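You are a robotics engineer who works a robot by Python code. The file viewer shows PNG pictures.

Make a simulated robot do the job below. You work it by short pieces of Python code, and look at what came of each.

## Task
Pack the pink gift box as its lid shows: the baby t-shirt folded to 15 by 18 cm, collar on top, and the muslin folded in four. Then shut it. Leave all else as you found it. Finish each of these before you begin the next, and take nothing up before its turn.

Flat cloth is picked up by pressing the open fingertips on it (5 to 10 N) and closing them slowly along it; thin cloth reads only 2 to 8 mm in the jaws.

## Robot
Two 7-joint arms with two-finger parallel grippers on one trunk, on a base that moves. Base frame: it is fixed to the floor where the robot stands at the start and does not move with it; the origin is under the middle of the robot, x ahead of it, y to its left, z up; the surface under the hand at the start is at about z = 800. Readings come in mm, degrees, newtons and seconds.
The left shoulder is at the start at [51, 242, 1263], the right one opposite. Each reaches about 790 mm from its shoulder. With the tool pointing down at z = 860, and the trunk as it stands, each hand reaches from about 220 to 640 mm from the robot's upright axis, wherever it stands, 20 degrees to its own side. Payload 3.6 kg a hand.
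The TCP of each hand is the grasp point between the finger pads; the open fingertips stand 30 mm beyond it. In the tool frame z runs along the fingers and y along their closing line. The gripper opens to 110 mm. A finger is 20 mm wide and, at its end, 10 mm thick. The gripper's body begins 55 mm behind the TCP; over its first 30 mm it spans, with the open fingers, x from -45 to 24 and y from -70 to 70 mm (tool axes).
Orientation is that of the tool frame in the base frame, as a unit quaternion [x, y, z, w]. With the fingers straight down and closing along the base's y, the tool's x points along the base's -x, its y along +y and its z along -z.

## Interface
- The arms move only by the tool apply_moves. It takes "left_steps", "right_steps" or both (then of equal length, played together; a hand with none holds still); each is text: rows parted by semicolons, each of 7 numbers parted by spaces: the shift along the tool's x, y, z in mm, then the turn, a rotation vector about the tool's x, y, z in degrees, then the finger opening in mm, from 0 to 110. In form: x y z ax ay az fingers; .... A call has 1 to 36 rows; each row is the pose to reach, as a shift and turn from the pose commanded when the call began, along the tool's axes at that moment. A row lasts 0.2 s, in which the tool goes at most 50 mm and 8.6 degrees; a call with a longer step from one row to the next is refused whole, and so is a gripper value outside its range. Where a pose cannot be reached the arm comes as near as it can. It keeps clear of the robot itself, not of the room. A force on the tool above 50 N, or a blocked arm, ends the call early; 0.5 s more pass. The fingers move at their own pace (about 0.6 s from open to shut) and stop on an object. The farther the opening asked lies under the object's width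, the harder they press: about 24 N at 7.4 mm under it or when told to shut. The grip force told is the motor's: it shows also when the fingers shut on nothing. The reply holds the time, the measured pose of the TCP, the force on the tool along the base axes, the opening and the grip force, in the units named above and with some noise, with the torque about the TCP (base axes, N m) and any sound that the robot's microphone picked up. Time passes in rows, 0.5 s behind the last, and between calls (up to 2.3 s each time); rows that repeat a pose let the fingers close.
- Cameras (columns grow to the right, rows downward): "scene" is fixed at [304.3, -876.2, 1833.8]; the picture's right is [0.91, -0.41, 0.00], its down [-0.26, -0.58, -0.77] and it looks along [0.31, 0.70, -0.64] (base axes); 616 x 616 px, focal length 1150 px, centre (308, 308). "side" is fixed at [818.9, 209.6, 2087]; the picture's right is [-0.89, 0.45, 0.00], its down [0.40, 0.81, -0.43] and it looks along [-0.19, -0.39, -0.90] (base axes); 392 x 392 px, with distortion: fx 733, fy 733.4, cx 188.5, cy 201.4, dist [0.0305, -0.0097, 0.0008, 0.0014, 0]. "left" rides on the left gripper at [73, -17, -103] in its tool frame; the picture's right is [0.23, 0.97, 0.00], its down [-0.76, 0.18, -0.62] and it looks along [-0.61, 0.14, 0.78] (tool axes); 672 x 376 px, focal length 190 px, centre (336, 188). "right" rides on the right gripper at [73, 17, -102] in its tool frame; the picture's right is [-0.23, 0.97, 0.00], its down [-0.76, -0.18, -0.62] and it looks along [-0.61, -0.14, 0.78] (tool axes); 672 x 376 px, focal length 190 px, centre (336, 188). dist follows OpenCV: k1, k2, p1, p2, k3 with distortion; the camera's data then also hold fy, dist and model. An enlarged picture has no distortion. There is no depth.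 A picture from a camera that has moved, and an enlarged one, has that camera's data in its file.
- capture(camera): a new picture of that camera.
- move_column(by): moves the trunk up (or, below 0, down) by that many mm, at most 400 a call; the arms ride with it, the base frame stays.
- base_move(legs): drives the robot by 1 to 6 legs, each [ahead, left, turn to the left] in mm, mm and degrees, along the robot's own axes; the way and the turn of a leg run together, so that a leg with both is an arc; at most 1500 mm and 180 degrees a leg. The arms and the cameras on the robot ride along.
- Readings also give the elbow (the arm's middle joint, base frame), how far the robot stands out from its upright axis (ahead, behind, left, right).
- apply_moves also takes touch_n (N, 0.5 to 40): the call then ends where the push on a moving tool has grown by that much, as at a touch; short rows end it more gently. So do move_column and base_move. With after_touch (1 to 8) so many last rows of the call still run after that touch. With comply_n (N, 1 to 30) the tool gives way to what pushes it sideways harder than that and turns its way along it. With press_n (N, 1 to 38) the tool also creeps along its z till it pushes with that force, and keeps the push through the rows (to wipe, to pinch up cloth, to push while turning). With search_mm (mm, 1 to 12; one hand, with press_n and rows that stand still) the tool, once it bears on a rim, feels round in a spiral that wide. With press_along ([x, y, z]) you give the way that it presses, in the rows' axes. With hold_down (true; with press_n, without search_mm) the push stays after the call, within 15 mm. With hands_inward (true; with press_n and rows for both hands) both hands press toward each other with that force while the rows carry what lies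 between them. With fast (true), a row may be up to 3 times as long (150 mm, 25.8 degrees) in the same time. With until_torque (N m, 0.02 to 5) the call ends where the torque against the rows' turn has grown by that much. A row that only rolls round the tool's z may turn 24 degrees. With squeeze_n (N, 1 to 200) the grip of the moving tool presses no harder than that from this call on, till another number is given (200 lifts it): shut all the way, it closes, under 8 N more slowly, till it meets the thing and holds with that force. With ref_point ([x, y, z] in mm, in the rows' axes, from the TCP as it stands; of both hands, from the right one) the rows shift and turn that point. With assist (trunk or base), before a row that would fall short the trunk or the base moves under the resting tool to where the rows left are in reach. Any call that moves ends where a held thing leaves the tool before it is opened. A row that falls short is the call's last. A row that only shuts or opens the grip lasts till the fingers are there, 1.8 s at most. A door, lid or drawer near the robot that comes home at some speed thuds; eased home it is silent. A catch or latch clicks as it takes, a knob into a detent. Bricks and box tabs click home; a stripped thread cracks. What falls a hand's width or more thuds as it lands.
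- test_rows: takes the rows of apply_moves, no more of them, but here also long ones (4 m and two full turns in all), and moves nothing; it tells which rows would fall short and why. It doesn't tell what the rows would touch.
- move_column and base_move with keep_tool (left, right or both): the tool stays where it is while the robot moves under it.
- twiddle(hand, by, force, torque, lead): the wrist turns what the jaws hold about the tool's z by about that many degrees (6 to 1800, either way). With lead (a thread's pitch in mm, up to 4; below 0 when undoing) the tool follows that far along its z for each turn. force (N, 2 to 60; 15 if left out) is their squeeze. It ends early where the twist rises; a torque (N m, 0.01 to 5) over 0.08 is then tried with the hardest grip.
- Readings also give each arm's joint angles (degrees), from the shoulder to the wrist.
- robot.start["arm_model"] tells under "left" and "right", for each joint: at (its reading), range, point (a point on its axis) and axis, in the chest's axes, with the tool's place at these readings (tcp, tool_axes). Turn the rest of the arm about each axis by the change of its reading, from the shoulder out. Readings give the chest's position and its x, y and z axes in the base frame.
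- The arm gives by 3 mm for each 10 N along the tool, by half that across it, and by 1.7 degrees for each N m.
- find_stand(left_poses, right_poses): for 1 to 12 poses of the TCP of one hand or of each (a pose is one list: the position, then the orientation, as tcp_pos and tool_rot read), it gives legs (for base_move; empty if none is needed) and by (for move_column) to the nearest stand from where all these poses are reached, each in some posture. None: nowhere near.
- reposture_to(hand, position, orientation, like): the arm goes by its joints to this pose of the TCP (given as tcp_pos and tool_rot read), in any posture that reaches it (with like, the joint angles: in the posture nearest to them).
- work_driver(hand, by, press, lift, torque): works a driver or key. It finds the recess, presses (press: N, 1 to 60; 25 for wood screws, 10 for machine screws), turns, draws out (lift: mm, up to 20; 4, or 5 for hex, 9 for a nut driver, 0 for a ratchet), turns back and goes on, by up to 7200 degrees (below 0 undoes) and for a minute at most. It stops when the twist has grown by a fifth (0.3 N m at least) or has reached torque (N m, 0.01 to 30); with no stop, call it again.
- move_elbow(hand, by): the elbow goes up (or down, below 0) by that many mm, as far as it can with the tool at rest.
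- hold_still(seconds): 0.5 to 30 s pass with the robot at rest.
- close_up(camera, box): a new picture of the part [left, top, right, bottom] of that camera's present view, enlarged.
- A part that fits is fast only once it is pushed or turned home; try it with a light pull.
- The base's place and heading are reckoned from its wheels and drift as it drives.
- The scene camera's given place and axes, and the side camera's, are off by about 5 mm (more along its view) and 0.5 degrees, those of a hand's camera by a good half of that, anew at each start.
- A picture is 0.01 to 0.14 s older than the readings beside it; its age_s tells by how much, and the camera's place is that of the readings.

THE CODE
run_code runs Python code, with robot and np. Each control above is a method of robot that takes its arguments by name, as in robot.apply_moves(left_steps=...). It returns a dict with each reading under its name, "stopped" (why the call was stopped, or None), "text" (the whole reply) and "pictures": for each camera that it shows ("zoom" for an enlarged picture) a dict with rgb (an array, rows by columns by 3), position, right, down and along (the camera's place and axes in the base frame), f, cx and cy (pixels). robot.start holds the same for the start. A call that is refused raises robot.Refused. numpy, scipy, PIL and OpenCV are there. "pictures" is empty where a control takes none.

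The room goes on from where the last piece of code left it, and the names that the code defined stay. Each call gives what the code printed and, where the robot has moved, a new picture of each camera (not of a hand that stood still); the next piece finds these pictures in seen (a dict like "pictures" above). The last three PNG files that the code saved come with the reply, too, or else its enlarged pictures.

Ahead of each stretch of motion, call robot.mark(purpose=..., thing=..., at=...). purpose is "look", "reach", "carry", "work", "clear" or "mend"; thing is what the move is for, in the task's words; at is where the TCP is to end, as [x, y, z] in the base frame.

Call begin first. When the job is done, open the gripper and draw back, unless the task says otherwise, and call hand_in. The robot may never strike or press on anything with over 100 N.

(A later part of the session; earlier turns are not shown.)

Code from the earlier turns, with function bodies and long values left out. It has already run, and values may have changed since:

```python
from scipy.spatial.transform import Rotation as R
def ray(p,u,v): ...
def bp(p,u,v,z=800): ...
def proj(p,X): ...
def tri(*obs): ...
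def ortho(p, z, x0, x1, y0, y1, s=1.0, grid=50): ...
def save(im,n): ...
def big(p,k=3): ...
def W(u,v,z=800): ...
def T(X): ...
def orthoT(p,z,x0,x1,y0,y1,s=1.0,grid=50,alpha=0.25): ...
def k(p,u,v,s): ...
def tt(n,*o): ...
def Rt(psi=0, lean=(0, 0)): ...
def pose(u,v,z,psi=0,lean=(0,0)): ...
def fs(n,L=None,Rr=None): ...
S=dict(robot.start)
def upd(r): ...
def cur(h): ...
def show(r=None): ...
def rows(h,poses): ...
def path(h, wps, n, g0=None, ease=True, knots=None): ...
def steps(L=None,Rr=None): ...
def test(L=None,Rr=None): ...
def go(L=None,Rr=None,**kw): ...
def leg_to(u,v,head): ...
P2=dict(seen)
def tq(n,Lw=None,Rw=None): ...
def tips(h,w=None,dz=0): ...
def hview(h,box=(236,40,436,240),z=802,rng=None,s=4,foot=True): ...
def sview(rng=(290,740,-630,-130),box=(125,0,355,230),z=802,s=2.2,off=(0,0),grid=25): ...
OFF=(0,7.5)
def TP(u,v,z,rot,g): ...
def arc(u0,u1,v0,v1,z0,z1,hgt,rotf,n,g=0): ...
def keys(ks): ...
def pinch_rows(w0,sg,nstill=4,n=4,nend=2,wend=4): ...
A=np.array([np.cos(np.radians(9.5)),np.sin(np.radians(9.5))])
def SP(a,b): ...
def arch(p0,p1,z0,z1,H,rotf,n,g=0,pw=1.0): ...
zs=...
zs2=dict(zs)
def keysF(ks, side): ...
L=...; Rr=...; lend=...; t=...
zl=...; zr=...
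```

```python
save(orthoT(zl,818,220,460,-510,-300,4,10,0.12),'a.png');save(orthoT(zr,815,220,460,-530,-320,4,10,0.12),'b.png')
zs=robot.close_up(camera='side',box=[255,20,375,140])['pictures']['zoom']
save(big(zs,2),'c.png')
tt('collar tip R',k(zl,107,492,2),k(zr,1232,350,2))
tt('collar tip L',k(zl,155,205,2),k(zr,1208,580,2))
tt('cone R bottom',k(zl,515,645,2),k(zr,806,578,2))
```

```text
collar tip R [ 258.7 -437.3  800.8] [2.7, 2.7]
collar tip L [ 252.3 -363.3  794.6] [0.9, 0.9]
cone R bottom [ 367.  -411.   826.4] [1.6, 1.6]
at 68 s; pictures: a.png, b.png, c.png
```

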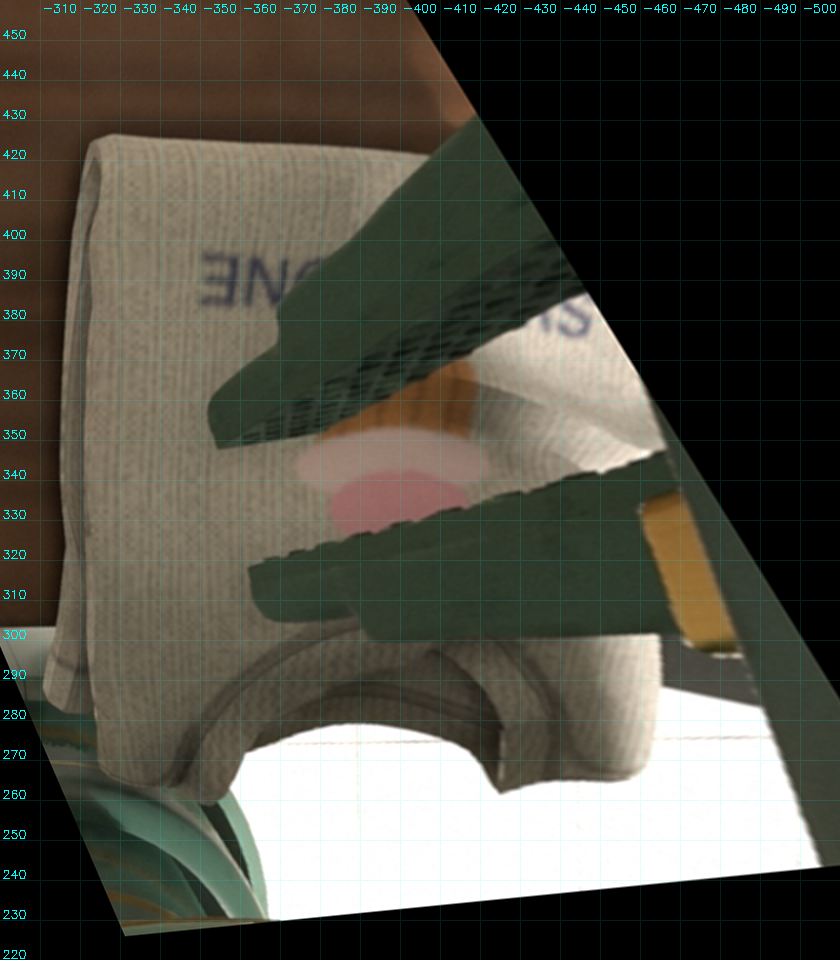

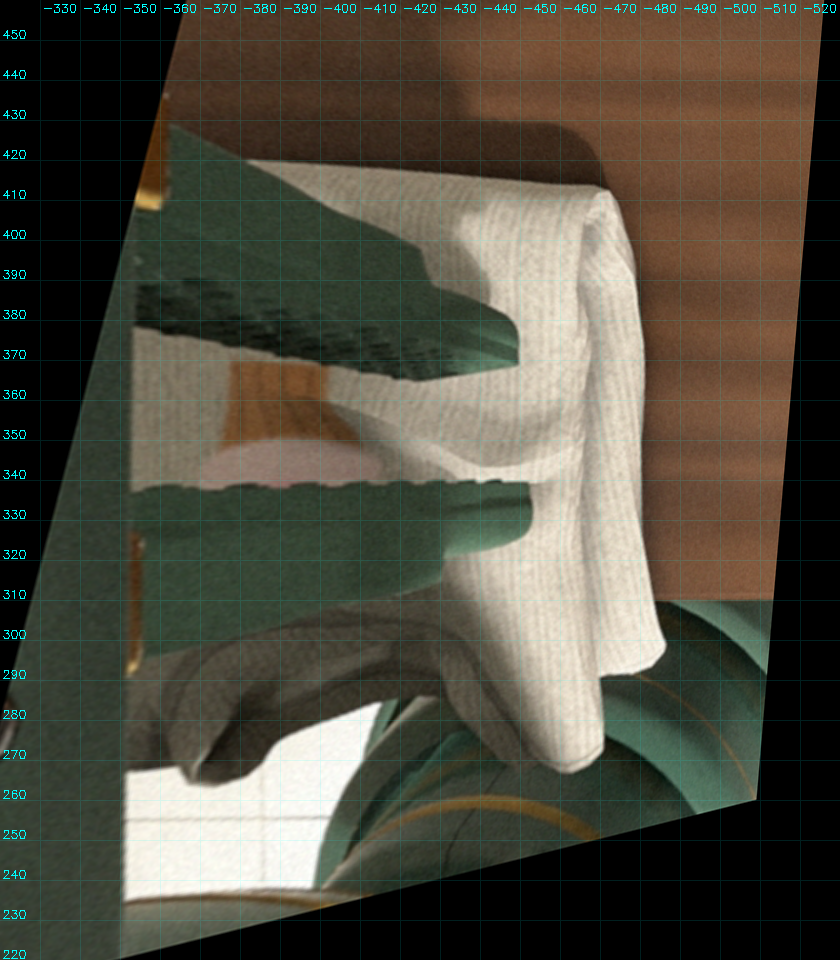

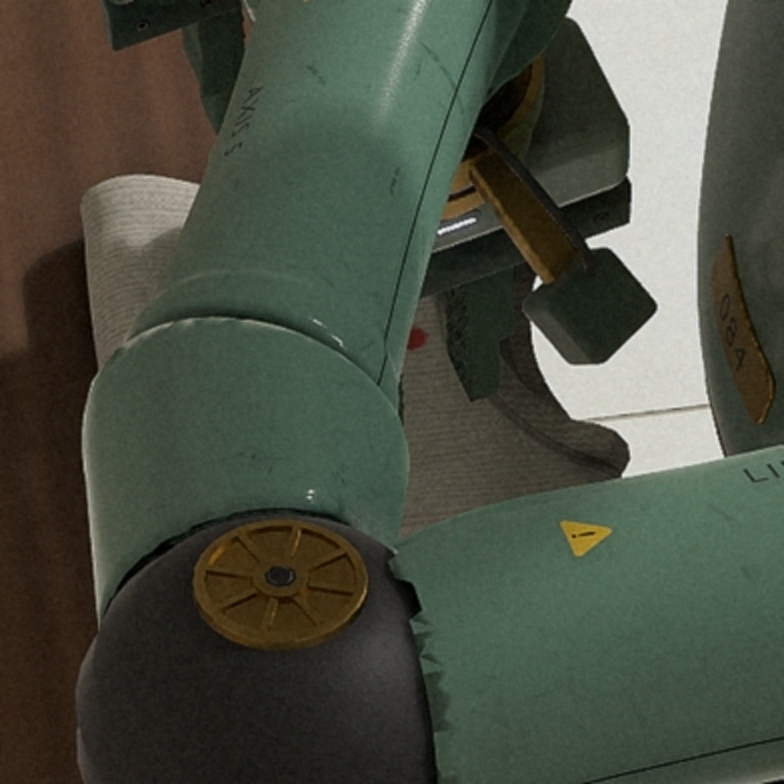

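```python
L=path('left',[TP(385,-385,866,Rt(-88,(6,0)),40),TP(407,-396,845,Rt(-93,(4,0)),44)],7)
Rr=path('right',[TP(400,-570,915,Rt(90,(0,0)),30)],7)
t=test(L,Rr)
# rehearse the way into the box
tq('way',[TP(385,-385,866,Rt(-88,(6,0)),40),TP(423,-396,806,Rt(-93,(4,0)),40),TP(430,-380,930,Rt(-85),0),TP(500,-270,1010,Rt(-30),0),TP(600,-130,1020,Rt(30,(-10,0)),0),TP(725,-13,1010,Rt(90,(-30,0)),0),TP(740,-13,945,Rt(90,(-35,0)),0),TP(690,-13,900,Rt(90,(-30,0)),0),TP(632,-13,815,Rt(90,(0,0)),0)],[Rr[-1]]*9)
if 'every row' in t['text']:
    robot.mark(purpose='reach',thing='baby t-shirt',at=[float(x) for x in L[-1][0]])
    r=go(L,Rr)
    save(hview('left',box=(186,20,536,240),z=818,rng=(230,470,-500,-300),s=3),'a.png')
```

```text
TEST: every row is in reach
way -> every row is in reach
left T [ 408.5 -396.5  874.6] tip [ 406.5 -396.4  844.7] z [-0.07  0.   -1.  ] psi -92.9 F [0.1, -0.2, -0.1] w 44.1 g 0.0 q [95, 5, -102, 110, 114, -95, 41] el [ 471.2 -116.4 1118.9]
right T [ 401.9 -570.9  944.3] tip [ 401.7 -570.7  914.3] z [-0.01  0.   -1.  ] psi 90.1 F [-0.1, -0.2, 0.0] w 30.3 g 0.0 q [100, 60, -94, 144, 120, -105, 27] el [ 343.  -854.5 1150.1]
t 69.8 base [-39.9, -362.6, -18.4] out [460.0, 300.0, 300.0, 560.0] chest [ 141.4 -357.6 1154.6]
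at 70 s; pictures: scene, right, left, side, a.png
```

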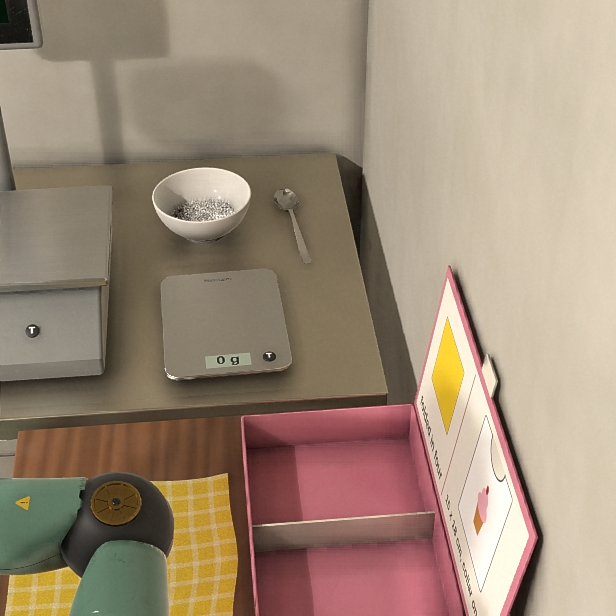

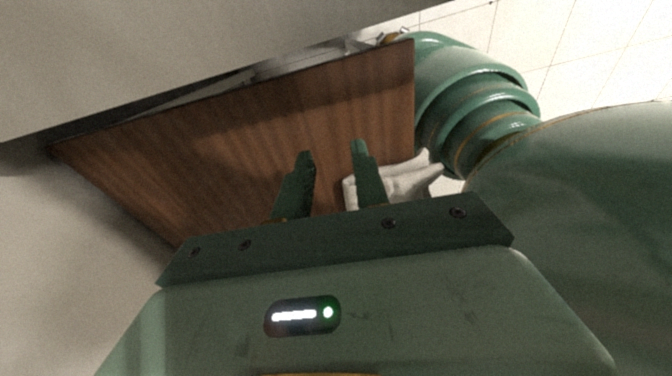

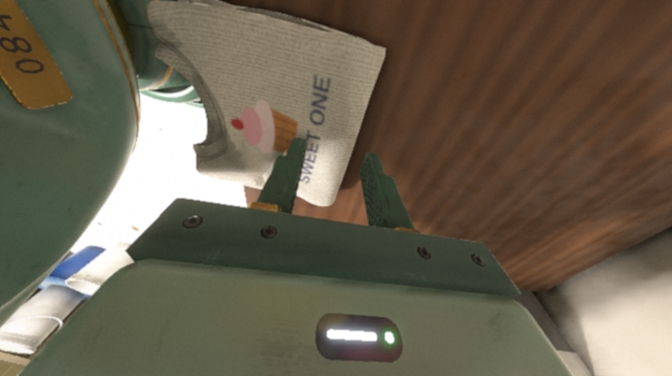

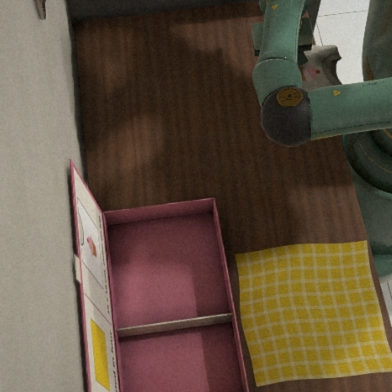

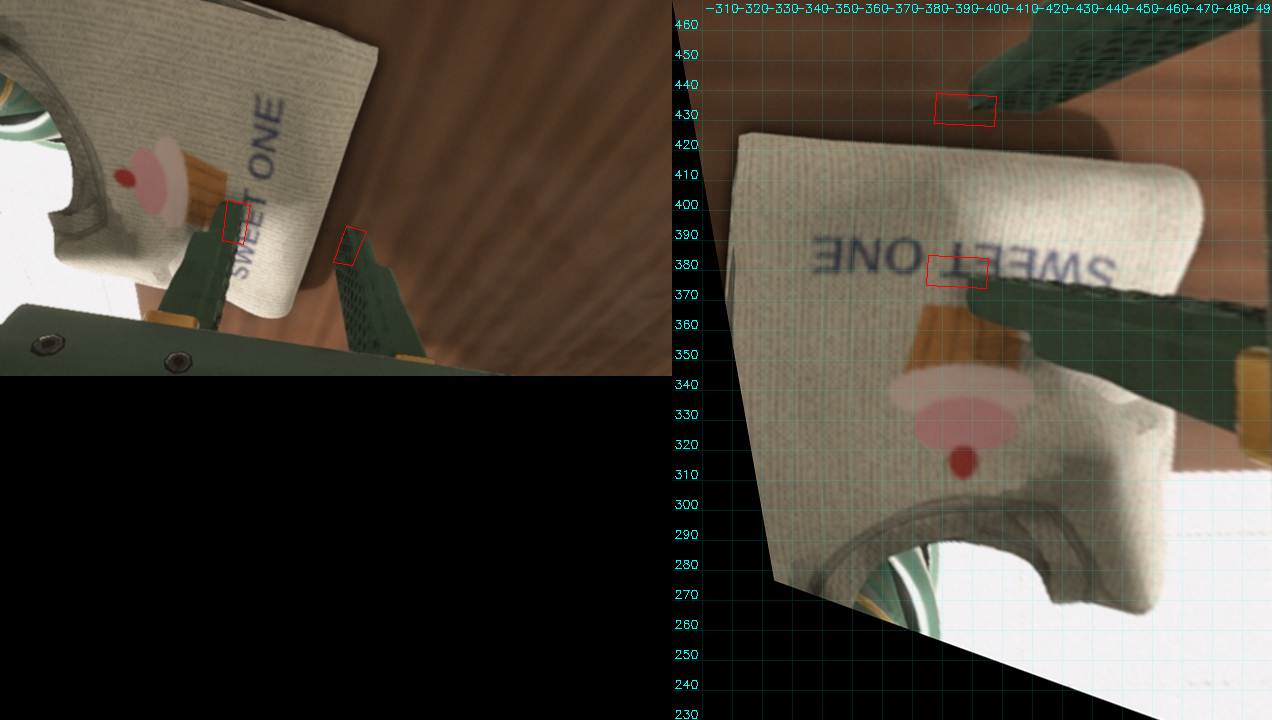

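```python
L=path('left',[TP(406.5,-394,812,Rt(-93,(4,0)),44)],4)
robot.mark(purpose='reach',thing='baby t-shirt',at=[float(x) for x in L[-1][0]])
r=go(L)
robot.mark(purpose='work',thing='baby t-shirt',at=[float(x) for x in W(424,-395,836)])
r=upd(robot.apply_moves(left_steps=pinch_rows(44,1,3,6,2,12),press_n=7));show(r)
save(hview('left',box=(166,0,536,240),z=815,rng=(230,470,-500,-300),s=3),'a.png')
zr=robot.close_up(camera='right',box=[300,110,480,220])['pictures']['zoom'];save(zr['rgb'],'b.png')
```

```text
left T [ 409.  -393.7  842.6] tip [ 406.8 -393.8  812.7] z [-0.07 -0.   -1.  ] psi -92.9 F [-0.1, 0.2, 0.2] w 44.1 g 0.2 q [91, 5, -104, 108, 108, -93, 39] el [ 467.1 -113.7 1094.8]
right T [ 401.8 -570.7  944.4] tip [ 401.7 -570.5  914.4] z [-0.01  0.   -1.  ] psi 90.1 F [0.2, -0.4, 0.0] w 30.3 g 0.1 q [100, 60, -94, 144, 120, -105, 27] el [ 343.  -854.5 1150.1]
t 71.1 base [-39.9, -362.6, -18.4] out [460.0, 300.0, 310.0, 560.0] chest [ 141.4 -357.4 1154.6]
left T [ 424.4 -394.6  836.6] tip [ 422.3 -394.8  806.7] z [-0.07 -0.01 -1.  ] psi -93.1 F [-1.2, 0.1, 7.0] w 6.9 g 9.8 q [90, 5, -104, 105, 108, -92, 35] el [ 466.9 -112.8 1091. ]
right T [ 401.5 -570.6  944.5] tip [ 401.3 -570.4  914.5] z [-0.01  0.   -1.  ] psi 90.1 F [-0.1, -0.2, 0.1] w 30.3 g 0.0 q [100, 60, -94, 144, 120, -105, 27] el [ 343.  -854.5 1150.1]
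t 78.5 base [-39.9, -362.6, -18.4] out [450.0, 300.0, 310.0, 560.0] chest [ 140.8 -357.3 1154.6]
at 79 s; pictures: scene, left, side, a.png, b.png
```

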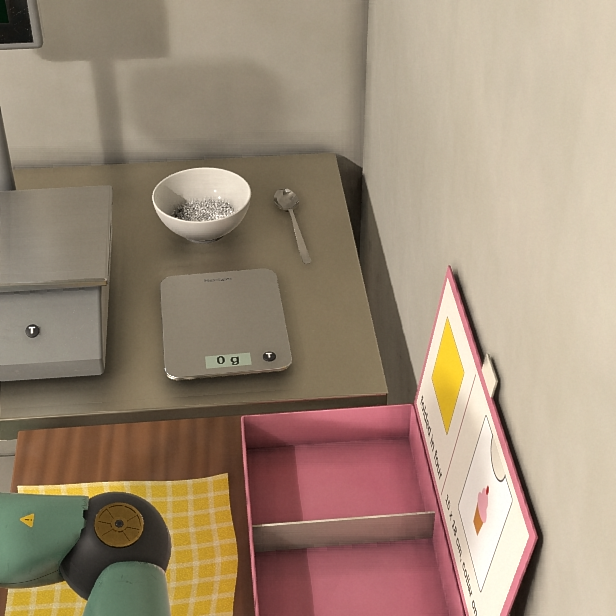

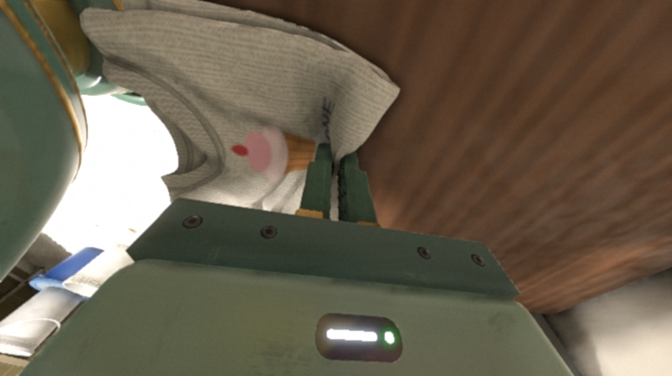

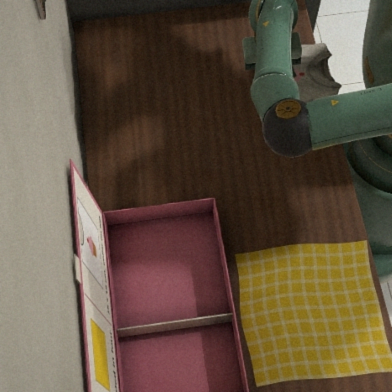

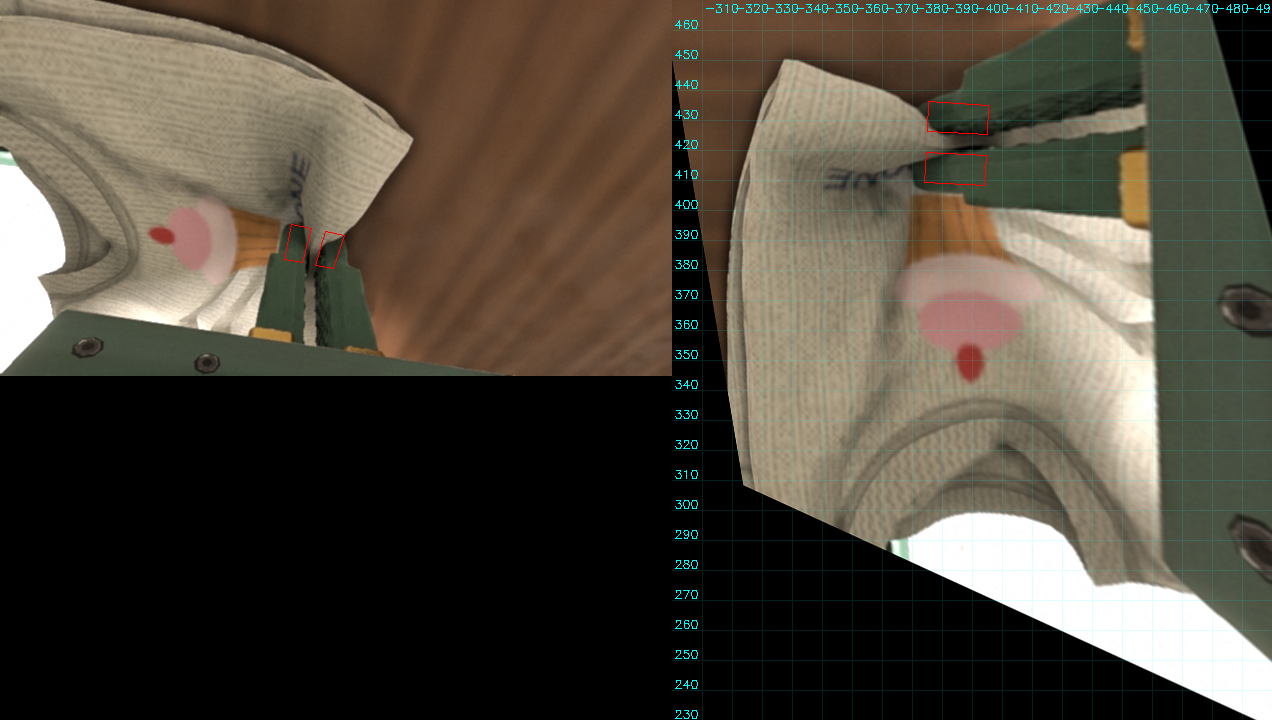

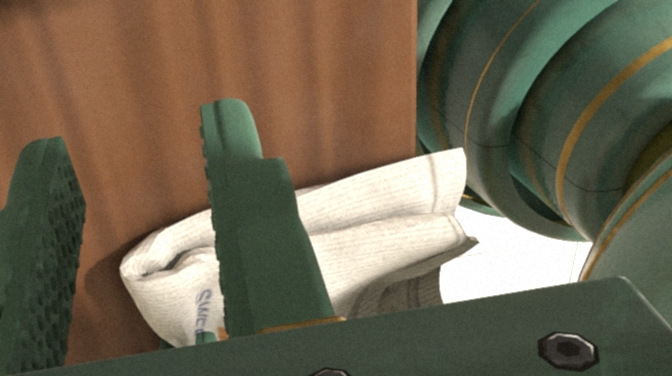

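```python
L=path('left',[TP(455,-392,850,Rt(-91,(0,0)),0),TP(485,-370,950,Rt(-70),0),TP(540,-280,1010,Rt(-5,(-5,0)),0),TP(620,-140,1020,Rt(50,(-15,0)),0),TP(690,-15,1015,Rt(88,(-25,0)),0)],36,g0=0,knots=[0.12,0.29,0.56,0.80,1])
t=test(L)
if 'every row' in t['text']:
    robot.mark(purpose='carry',thing='baby t-shirt',at=[float(x) for x in L[-1][0]])
    r=go(L)
    zl=robot.close_up(camera='left',box=[136,0,536,230])['pictures']['zoom'];save(big(zl,2),'a.png')
    zc=robot.close_up(camera='scene',box=[200,280,536,616])['pictures']['zoom'];save(zc['rgb'],'b.png')
    zs=robot.close_up(camera='side',box=[50,150,290,390])['pictures']['zoom'];save(big(zs,2),'c.png')
```

```text
TEST: left hand would fall short: row 36 (row 36: joint 6, 7 at its end (1 is at the shoulder); short by 0.0 mm and 15.0 degrees; another posture of the arm reaches the last pose; with assist the robot looks for a place from which the rows are in reach)
at 79 s; pictures: scene, side
```

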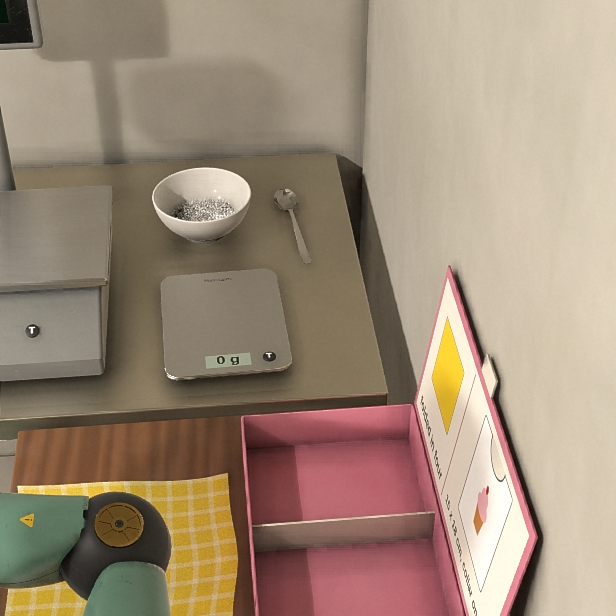

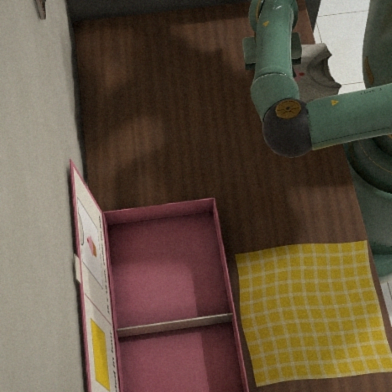

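```python
pre=[TP(455,-392,850,Rt(-91,(0,0)),0),TP(485,-370,950,Rt(-70),0),TP(540,-280,1010,Rt(-5,(-5,0)),0),TP(620,-140,1020,Rt(50,(-10,0)),0)]
for u,ln in ((690,-25),(700,-15),(715,-20),(725,-25),(735,-30),(700,-10)):
    tq(str((u,ln)),pre+[TP(u,-15,1010,Rt(88,(ln,0)),0),TP(735,-13,965,Rt(90,(ln,0)),0),TP(725,-13,935,Rt(90,(ln,0)),0),TP(690,-13,905,Rt(90,(ln,0)),0),TP(655,-13,865,Rt(90,(ln*.6,0)),0),TP(632,-13,815,Rt(90,(0,0)),0)])
```

```text
(690, -25) -> left hand would fall short: row 5, 6, 7, 8, 9, 10 (row 5: joint 6, 7 at its end (1 is at the shoulder); short by 7.0 mm and 14.0 degrees; another posture of the arm reaches the last pose; with assist the robot looks for a place from which the rows are in reach)
(700, -15) -> left hand would fall short: row 5, 6, 7, 8, 9, 10 (row 5: joint 6, 7 at its end (1 is at the shoulder); short by 6.0 mm and 10.0 degrees; another posture of the arm reaches the last pose; with assist the robot looks for a place from which the rows are in reach)
(715, -20) -> left hand would fall short: row 5, 6, 7, 8, 9, 10 (row 5: joint 6, 7 at its end (1 is at the shoulder); short by 9.0 mm and 17.0 degrees; another posture of the arm reaches the last pose; with assist the robot looks for a place from which the rows are in reach)
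(725, -25) -> left hand would fall short: row 5, 6, 7, 8, 9, 10 (row 5: joint 7 at its end (1 is at the shoulder); short by 13.0 mm and 26.0 degrees; another posture of the arm reaches the last pose; with assist the robot looks for a place from which the rows are in reach)
(735, -30) -> left hand would fall short: row 5, 6, 7, 8, 9, 10 (row 5: joint 7 at its end (1 is at the shoulder); short by 16.0 mm and 28.0 degrees; another posture of the arm reaches the last pose; with assist the robot looks for a place from which the rows are in reach)
(700, -10) -> left hand would fall short: row 5, 6, 7, 8, 9, 10 (row 5: joint 6, 7 at its end (1 is at the shoulder); short by 6.0 mm and 9.0 degrees; another posture of the arm reaches the last pose; with assist the robot looks for a place from which the rows are in reach)
at 79 s; pictures: scene, side
```

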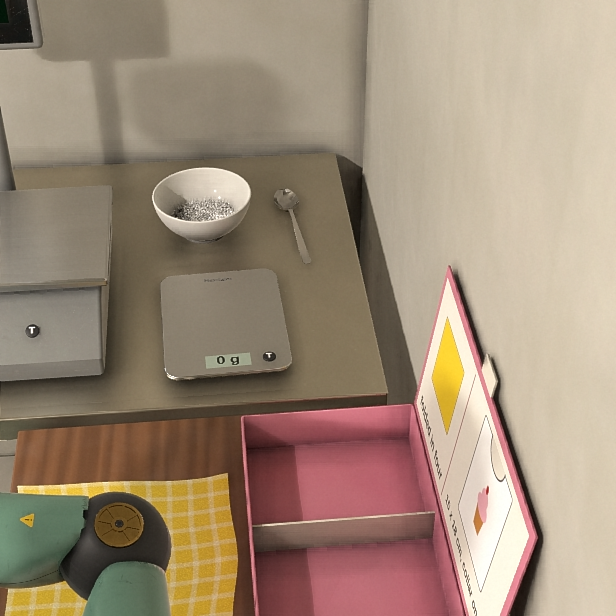

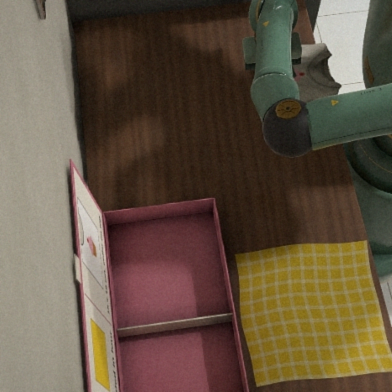

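```python
from scipy.optimize import least_squares
AM=robot.start['arm_model']
def fk(h,q,chest=None):
    m=AM[h];Rm=np.eye(3);t=np.zeros(3);pts=[]
    for i in range(7):
        p=np.array(m['point'][i]);a=np.array(m['axis'][i]);a=a/np.linalg.norm(a)
        pts.append(Rm@p+t)
        Ri=R.from_rotvec(a*np.radians(q[i]-m['at'][i])).as_matrix()
        t=Rm@(p-Ri@p)+t;Rm=Rm@Ri
    cp,ca=chest if chest is not None else (np.array(S['chest position']),np.array(S['chest axes']).T)
    tcp=cp+ca@(Rm@np.array(m['tcp'])+t);Rt_=ca@Rm@np.array(m['tool_axes']).T
    return tcp,R.from_matrix(Rt_),[cp+ca@p for p in pts]
p,q,pts=fk('left',S['left_joint angles']);print(T(p),T(cur('left')[0]),np.degrees((q.inv()*cur('left')[1]).magnitude()),T(pts[3]))
def ik(h,p,rot,q0,ez=None,chest=None):
    def f(q):
        a,b,pts=fk(h,q,chest)
        e=list(a-p)+list(np.degrees((b*rot.inv()).as_rotvec())*3)+list(0.01*(q-q0))
        if ez is not None: e.append(0.2*(pts[3][2]-ez))
        return e
    r=least_squares(f,np.array(q0,float));return r.x,np.linalg.norm(r.fun[:6]),fk(h,r.x,chest)[2]
def sim(h,wps,ez=None,q0=None,chest=None):
    q=np.array(S[h+'_joint angles'] if q0 is None else q0,float)
    for w in wps:
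        q,e,pts=ik(h,w[0],w[1],q,ez,chest)
        print(T(w[0]),q.round().astype(int),'err %.1f'%e,'elbow',T(pts[3]))
lay=[TP(700,-15,1010,Rt(88,(-25,0)),0),TP(735,-13,965,Rt(90,(-30,0)),0),TP(725,-13,935,Rt(90,(-30,0)),0),TP(690,-13,905,Rt(90,(-30,0)),0),TP(655,-13,865,Rt(90,(-15,0)),0),TP(632,-13,815,Rt(90,(0,0)),0)]
for ez in (None,1100,1200):
    print(ez);sim('left',pre+lay,ez)
```

```text
[ 424.2 -394.5  837.1] [ 424.4 -394.6  836.6] 0.0765362594441679 [ 466.3 -112.7 1090.6]
None
[ 455. -392.  880.] [  97    6 -102  105  112  -95   37] err 0.0 elbow [ 471.1 -108.5 1126. ]
[ 485. -370.  980.] [112  11 -99 104 129 -97  51] err 0.0 elbow [ 465.1  -84.  1209.8]
[ 537.4 -280.  1039.9] [ 129   24 -110  107  135  -89   98] err 0.0 elbow [ 422.4  -14.1 1287.4]
[ 614.8 -140.  1049.5] [ 136   38 -123  100  132  -84  126] err 0.0 elbow [ 379.3   60.3 1288.4]
[ 687.3  -15.  1037.2] [ 133   50 -128   91  114  -68  144] err 0.0 elbow [ 350.1  110.2 1255.1]
[720. -13. 991.] [ 125   48 -128   86  104  -56  145] err 0.0 elbow [ 370.2  101.8 1231.1]
[710. -13. 961.] [ 123   49 -130   89   98  -53  148] err 0.0 elbow [ 369.1  106.6 1220.4]
[675. -13. 931.] [ 122   54 -131   98   88  -51  156] err 0.0 elbow [ 352.2  124.3 1209.7]
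[647.2 -13.  894. ] [ 119   50 -131   93  107  -60  147] err 0.0 elbow [ 368.4  112.3 1201.4]
[632. -13. 845.] [ 110   44 -129   80  124  -70  139] err 0.0 elbow [ 398.    86.  1173.7]
1100
[ 455. -392.  880.] [  91    7  -96  105  112 -103   39] err 0.0 elbow [ 467.8 -104.4 1100. ]
[ 485. -370.  980.] [  89   10  -75  104  131 -132   71] err 0.0 elbow [ 466.9  -89.7 1100.1]
[ 537.4 -280.  1039.9] [  88   20  -61  107  148 -157  143] err 0.0 elbow [ 455.7  -29.1 1100.2]
[ 614.8 -140.  1049.5] [  85   37  -53  100  134 -149  164] err 0.0 elbow [ 416.9   54.9 1100. ]
[ 687.3  -15.  1037.2] [  82   50  -52   91  101 -113  156] err 0.0 elbow [ 370.1  110.4 1100. ]
[720. -13. 991.] [ 83  51 -63  86  90 -91 149] err 0.0 elbow [ 369.4  111.  1100. ]
[710. -13. 961.] [ 83  54 -70  89  87 -84 149] err 0.0 elbow [ 359.2  120.1 1100. ]
[675. -13. 931.] [ 82  59 -75  98  84 -79 154] err 0.0 elbow [ 333.9  139.4 1100. ]
[647.2 -13.  894. ] [ 84  56 -80  93  98 -88 153] err 0.0 elbow [ 347.2  129.8 1100. ]
[632. -13. 845.] [ 87  50 -91  80 111 -93 148] err 0.0 elbow [ 375.7  105.  1100. ]
1200
[ 455. -392.  880.] [ 111    1 -116  105  116  -74   29] err 0.0 elbow [ 467.9 -133.7 1200. ]
[ 485. -370.  980.] [ 110   11  -97  104  129 -100   53] err 0.0 elbow [ 466.7  -82.7 1200. ]
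[ 537.4 -280.  1039.9] [ 109   26  -87  107  133 -115  114] err 0.0 elbow [ 446.8   -1.7 1200. ]
[ 614.8 -140.  1049.5] [ 112   44  -90  100  127 -110  141] err 0.0 elbow [ 398.3   80.9 1200. ]
[ 687.3  -15.  1037.2] [ 116   55 -102   91  108  -84  149] err 0.0 elbow [ 353.9  125.1 1200. ]
[720. -13. 991.] [ 116   51 -113   86  100  -65  147] err 0.0 elbow [ 368.1  112.8 1200. ]
[710. -13. 961.] [ 117   52 -120   89   96  -58  149] err 0.0 elbow [ 366.1  114.7 1200. ]
[675. -13. 931.] [ 119   55 -127   98   88  -54  156] err 0.0 elbow [ 349.9  128.3 1200. ]
[647.2 -13.  894. ] [ 118   51 -130   93  107  -61  147] err 0.0 elbow [ 368.   112.9 1200. ]
[632. -13. 845.] [ 116   39 -142   80  131  -62  133] err 0.0 elbow [ 408.3   68.  1199.9]
at 79 s; pictures: none, as the robot has not moved
```

```python
def mk(ln1,ln2,ln3,z,psi2):
    return [TP(455,-392,850,Rt(-91,(0,0)),0),TP(490,-365,945,Rt(-70,(-5,0)),0),TP(560,-270,z-8,Rt(-12,(ln1,0)),0),TP(640,-140,z,Rt(psi2,(ln2,0)),0),TP(715,-15,z-5,Rt(89,(ln3,0)),0)]
for c in ((-15,-25,-28,1020,40),(-20,-30,-30,1020,35),(-20,-30,-30,1015,30),(-25,-35,-35,1020,30)):
    wp=mk(*c)
    L=path('left',wp,36,g0=0,knots=[0.12,0.28,0.53,0.76,1])
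    print(c);t=test(L)
    tq('full',wp+[TP(735,-13,965,Rt(90,(c[2],0)),0),TP(725,-13,935,Rt(90,(c[2],0)),0),TP(690,-13,905,Rt(90,(-28,0)),0),TP(655,-13,865,Rt(90,(-15,0)),0),TP(632,-13,815,Rt(90,(0,0)),0)])
```

```text
(-15, -25, -28, 1020, 40)
TEST: left hand would fall short: row 36 (row 36: joint 7 at its end (1 is at the shoulder); short by 1.0 mm and 26.0 degrees; another posture of the arm reaches the last pose; with assist the robot looks for a place from which the rows are in reach)
full -> left hand would fall short: row 5, 6, 7, 8, 9, 10 (row 5: joint 7 at its end (1 is at the shoulder); short by 11.0 mm and 25.0 degrees; another posture of the arm reaches the last pose; with assist the robot looks for a place from which the rows are in reach)
(-20, -30, -30, 1020, 35)
TEST: left hand would fall short: row 36 (row 36: joint 7 at its end (1 is at the shoulder); short by 1.0 mm and 26.0 degrees; another posture of the arm reaches the last pose; with assist the robot looks for a place from which the rows are in reach)
full -> left hand would fall short: row 5, 6, 7, 8, 9, 10 (row 5: joint 7 at its end (1 is at the shoulder); short by 12.0 mm and 25.0 degrees; another posture of the arm reaches the last pose; with assist the robot looks for a place from which the rows are in reach)
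(-20, -30, -30, 1015, 30)
TEST: left hand would fall short: row 36 (row 36: joint 7 at its end (1 is at the shoulder); short by 1.0 mm and 27.0 degrees; another posture of the arm reaches the last pose; with assist the robot looks for a place from which the rows are in reach)
full -> left hand would fall short: row 5, 6, 7, 8, 9, 10 (row 5: joint 7 at its end (1 is at the shoulder); short by 12.0 mm and 25.0 degrees; another posture of the arm reaches the last pose; with assist the robot looks for a place from which the rows are in reach)
(-25, -35, -35, 1020, 30)
TEST: left hand would fall short: row 36 (row 36: joint 7 at its end (1 is at the shoulder); short by 2.0 mm and 26.0 degrees; another posture of the arm reaches the last pose; with assist the robot looks for a place from which the rows are in reach)
full -> left hand would fall short: row 5, 6, 7, 8, 9, 10 (row 5: joint 7 at its end (1 is at the shoulder); short by 13.0 mm and 25.0 degrees; another posture of the arm reaches the last pose; with assist the robot looks for a place from which the rows are in reach)
at 79 s; pictures: scene, side
```

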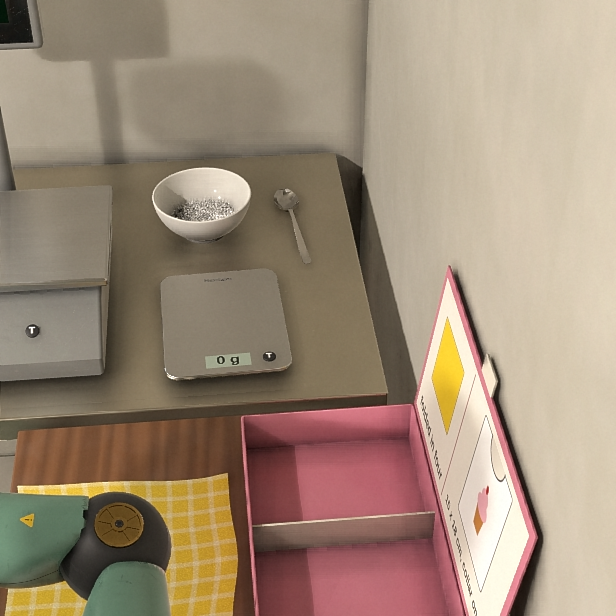

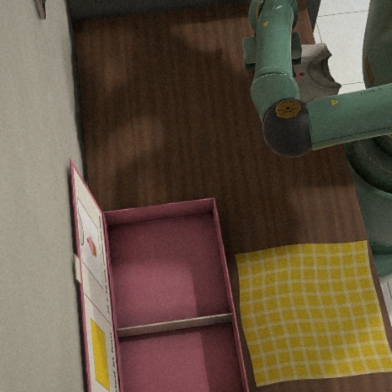

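```python
def rows(h,poses):
    p0,q0=cur(h);out=[];prev=np.zeros(3)
    for p,q,g in poses:
        d=q0.inv().apply(np.array(p)-p0);a=np.degrees((q0.inv()*q).as_rotvec());n=np.linalg.norm(a)
        if n>1e-6:
            b=a*(n-360)/n
            if np.linalg.norm(b-prev)<np.linalg.norm(a-prev): a=b
        prev=a
        out.append(' '.join('%.2f'%x for x in [*d,*a,g]))
    return '; '.join(out)
wp=[TP(455,-392,850,Rt(-91,(0,0)),0),TP(490,-365,945,Rt(-70,(-5,0)),0),TP(555,-270,1012,Rt(-12,(-12,0)),0),TP(630,-140,1020,Rt(42,(-20,0)),0),TP(700,-15,1015,Rt(89,(-26,0)),0)]
L=path('left',wp,36,g0=0,knots=[0.12,0.28,0.53,0.77,1])
t=test(L)
tq('full',wp+[TP(735,-13,965,Rt(90,(-30,0)),0),TP(725,-13,935,Rt(90,(-30,0)),0),TP(690,-13,905,Rt(90,(-28,0)),0),TP(655,-13,865,Rt(90,(-15,0)),0),TP(632,-13,815,Rt(90,(0,0)),0)])
print(max(np.degrees((L[i][1].inv()*L[i+1][1]).magnitude()) for i in range(35)))
if 'every row' in t['text']:
    robot.mark(purpose='carry',thing='baby t-shirt',at=[float(x) for x in L[-1][0]])
    r=go(L)
    zl=robot.close_up(camera='left',box=[136,0,536,230])['pictures']['zoom'];save(big(zl,2),'a.png')
    zc=robot.close_up(camera='scene',box=[200,280,536,616])['pictures']['zoom'];save(zc['rgb'],'b.png')
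    zs=robot.close_up(camera='side',box=[50,150,290,390])['pictures']['zoom'];save(big(zs,2),'c.png')
```

```text
TEST: every row is in reach
full -> every row is in reach
8.332117521542548
left T [ 686.2  -15.5 1041.9] tip [ 699.4  -15.4 1015. ] z [ 0.44  0.   -0.9 ] psi 89.3 F [0.6, 0.6, -0.1] w 4.5 g 24.4 q [127, 54, -117, 92, 110, -75, 149] el [ 348.2  121.9 1233. ]
right T [ 401.9 -570.5  944.4] tip [ 401.7 -570.3  914.4] z [-0.01  0.   -1.  ] psi 90.1 F [-0.2, -0.4, 0.1] w 30.3 g 0.2 q [100, 60, -95, 144, 120, -105, 27] el [ 343.  -854.5 1150.1]
t 86.7 base [-39.9, -362.6, -18.4] out [640.0, 300.0, 550.0, 560.0] chest [ 140.8 -356.9 1155.6]
at 87 s; pictures: scene, left, side, a.png, b.png, c.png
```

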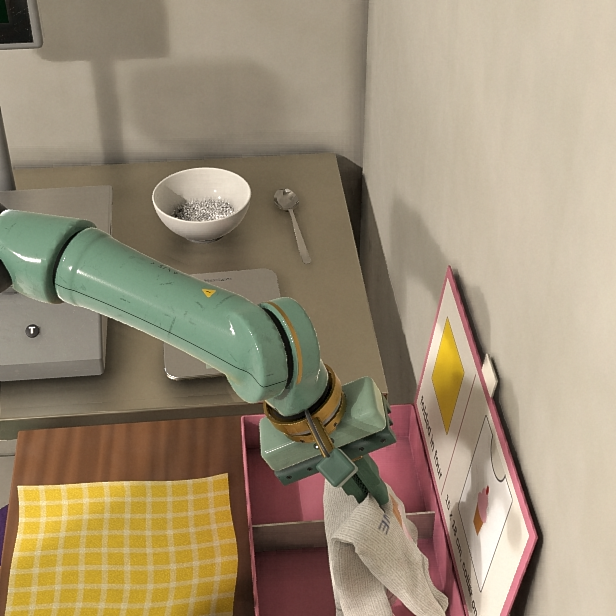

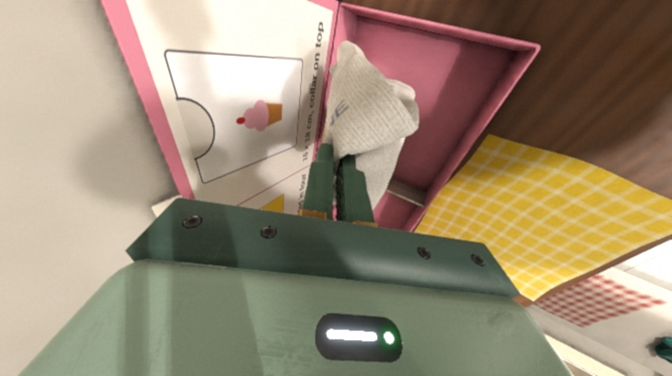

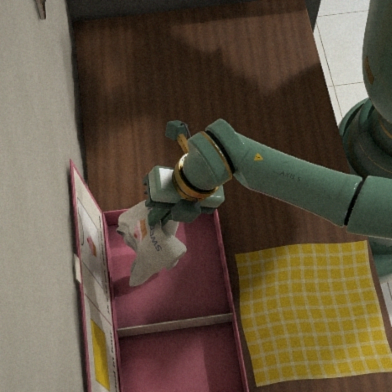

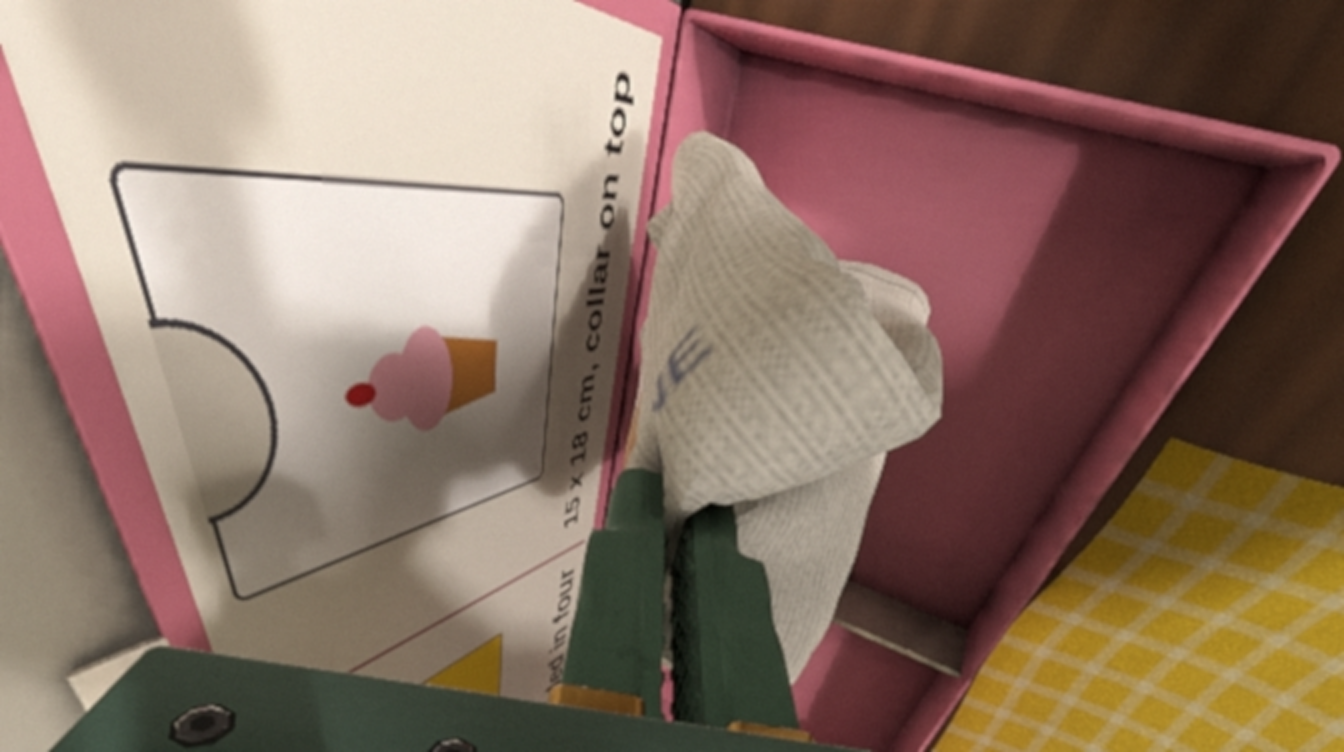

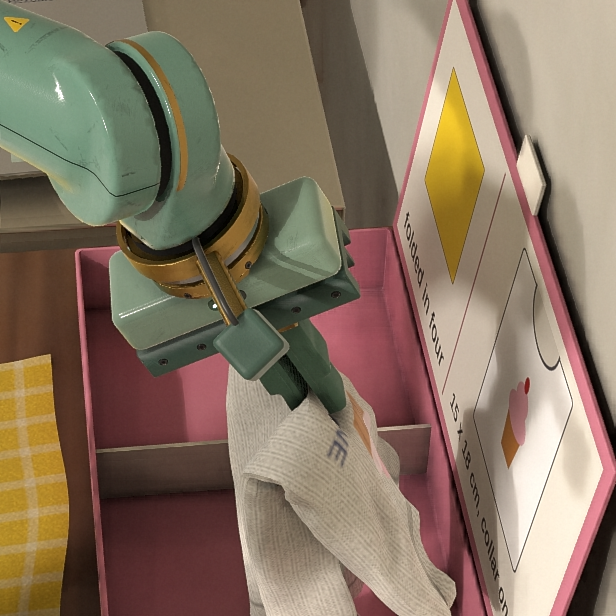

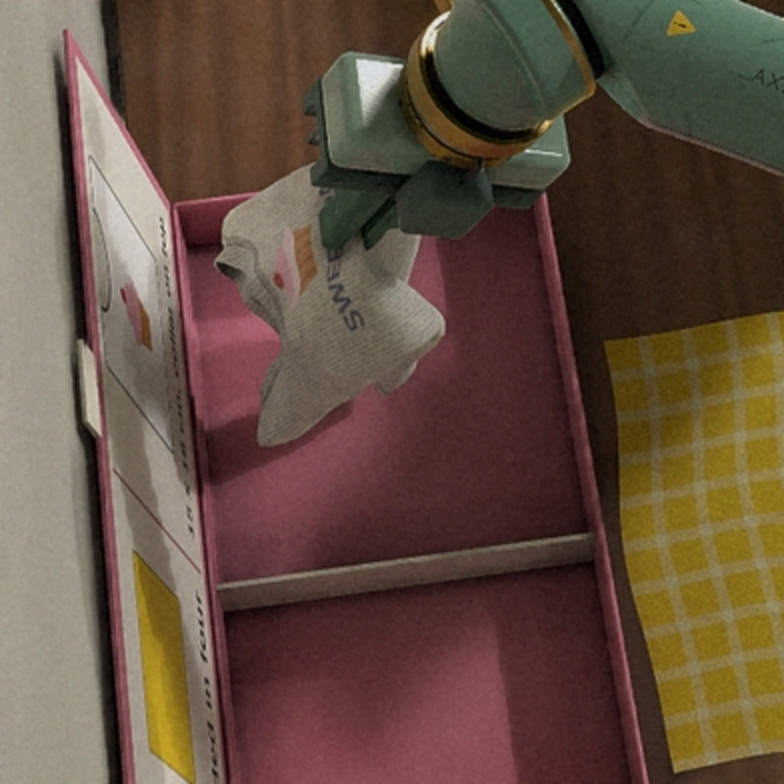

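```python
def shifted(p,off):
    p=dict(p);p['position']=np.array(p['position'])+W(off[0],off[1],0);return p
zs2=shifted(zs,OFF);zc2=shifted(zc,OFF)
pl=P2['left']
tt('box FR top (2 left views)',k(zl,1338,150,2),(pl,367,92))
tt('box FR top',k(zl,1338,150,2),k(zs2,545,160,2)) if 0 else None
tt('box BR top',k(zl,686,10,2),k(zs2,175,204,2))
tt('floor BR',k(zl,742,55,2),k(zs2,188,247,2))
for z in (852,856): print(z,'FR',T(bp(*k(zl,1338,150,2),z)),'BR',T(bp(*k(zl,686,10,2),z)),'front rim at div',T(bp(*k(zl,975,670,2),z)))
print('floor FR',T(bp(*k(zl,1262,168,2),803)),'floor BR',T(bp(*k(zl,742,55,2),803)),'div foot',T(bp(*k(zl,965,627,2),803)))
tt('shoulder R(-v)',k(zl,700,135,2),k(zs2,226,215,2),k(zc2,455,600,1))
tt('fold corner R',k(zl,940,410,2),k(zc2,245,470,1))
tt('cherry',k(zs2,279,281,2),k(zc2,386,474,1))
tt('fold corner L',k(zs2,444,322,2),k(zc2,229,368,1))
tt('shoulder L',k(zs2,262,442,2),k(zc2,400,462,1))
zc3=robot.close_up(camera='scene',box=[300,456,460,616])['pictures']['zoom'];save(zc3['rgb'],'a.png')
zs3=robot.close_up(camera='side',box=[105,190,205,290])['pictures']['zoom'];save(big(zs3,2),'b.png')
zr=robot.capture(camera='right')['pictures']['right'];save(big(zr,2),'c.png')
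```

```text
box FR top (2 left views) [ 575.  -125.5  823.6] [0.9, 0.9]
box BR top [ 786.8 -116.6  871.7] [2.7, 2.7]
floor BR [ 785.  -113.4  817.5] [2.3, 2.3]
852 FR [ 582.7 -123.   852. ] BR [ 798.7 -120.7  852. ] front rim at div [580.6  91.  852. ]
856 FR [ 583.7 -122.5  856. ] BR [ 796.8 -120.3  856. ] front rim at div [581.6  88.5 856. ]
floor FR [ 587.8 -119.7  803. ] floor BR [ 792.9 -116.1  803. ] div foot [585.8  98.1 803. ]
shoulder R(-v) [758.4 -84.8 914.3] [2.9, 2.9, 4.9]
fold corner R [654.6 -54.8 998.2] [0.9, 0.9]
cherry [732.8 -26.  949.9] [1.7, 1.7]
fold corner L [654.1  23.4 986.8] [2.0, 2.0]
shoulder L [754.   35.4 882.4] [2.7, 2.7]
at 88 s; pictures: a.png, b.png, c.png
```

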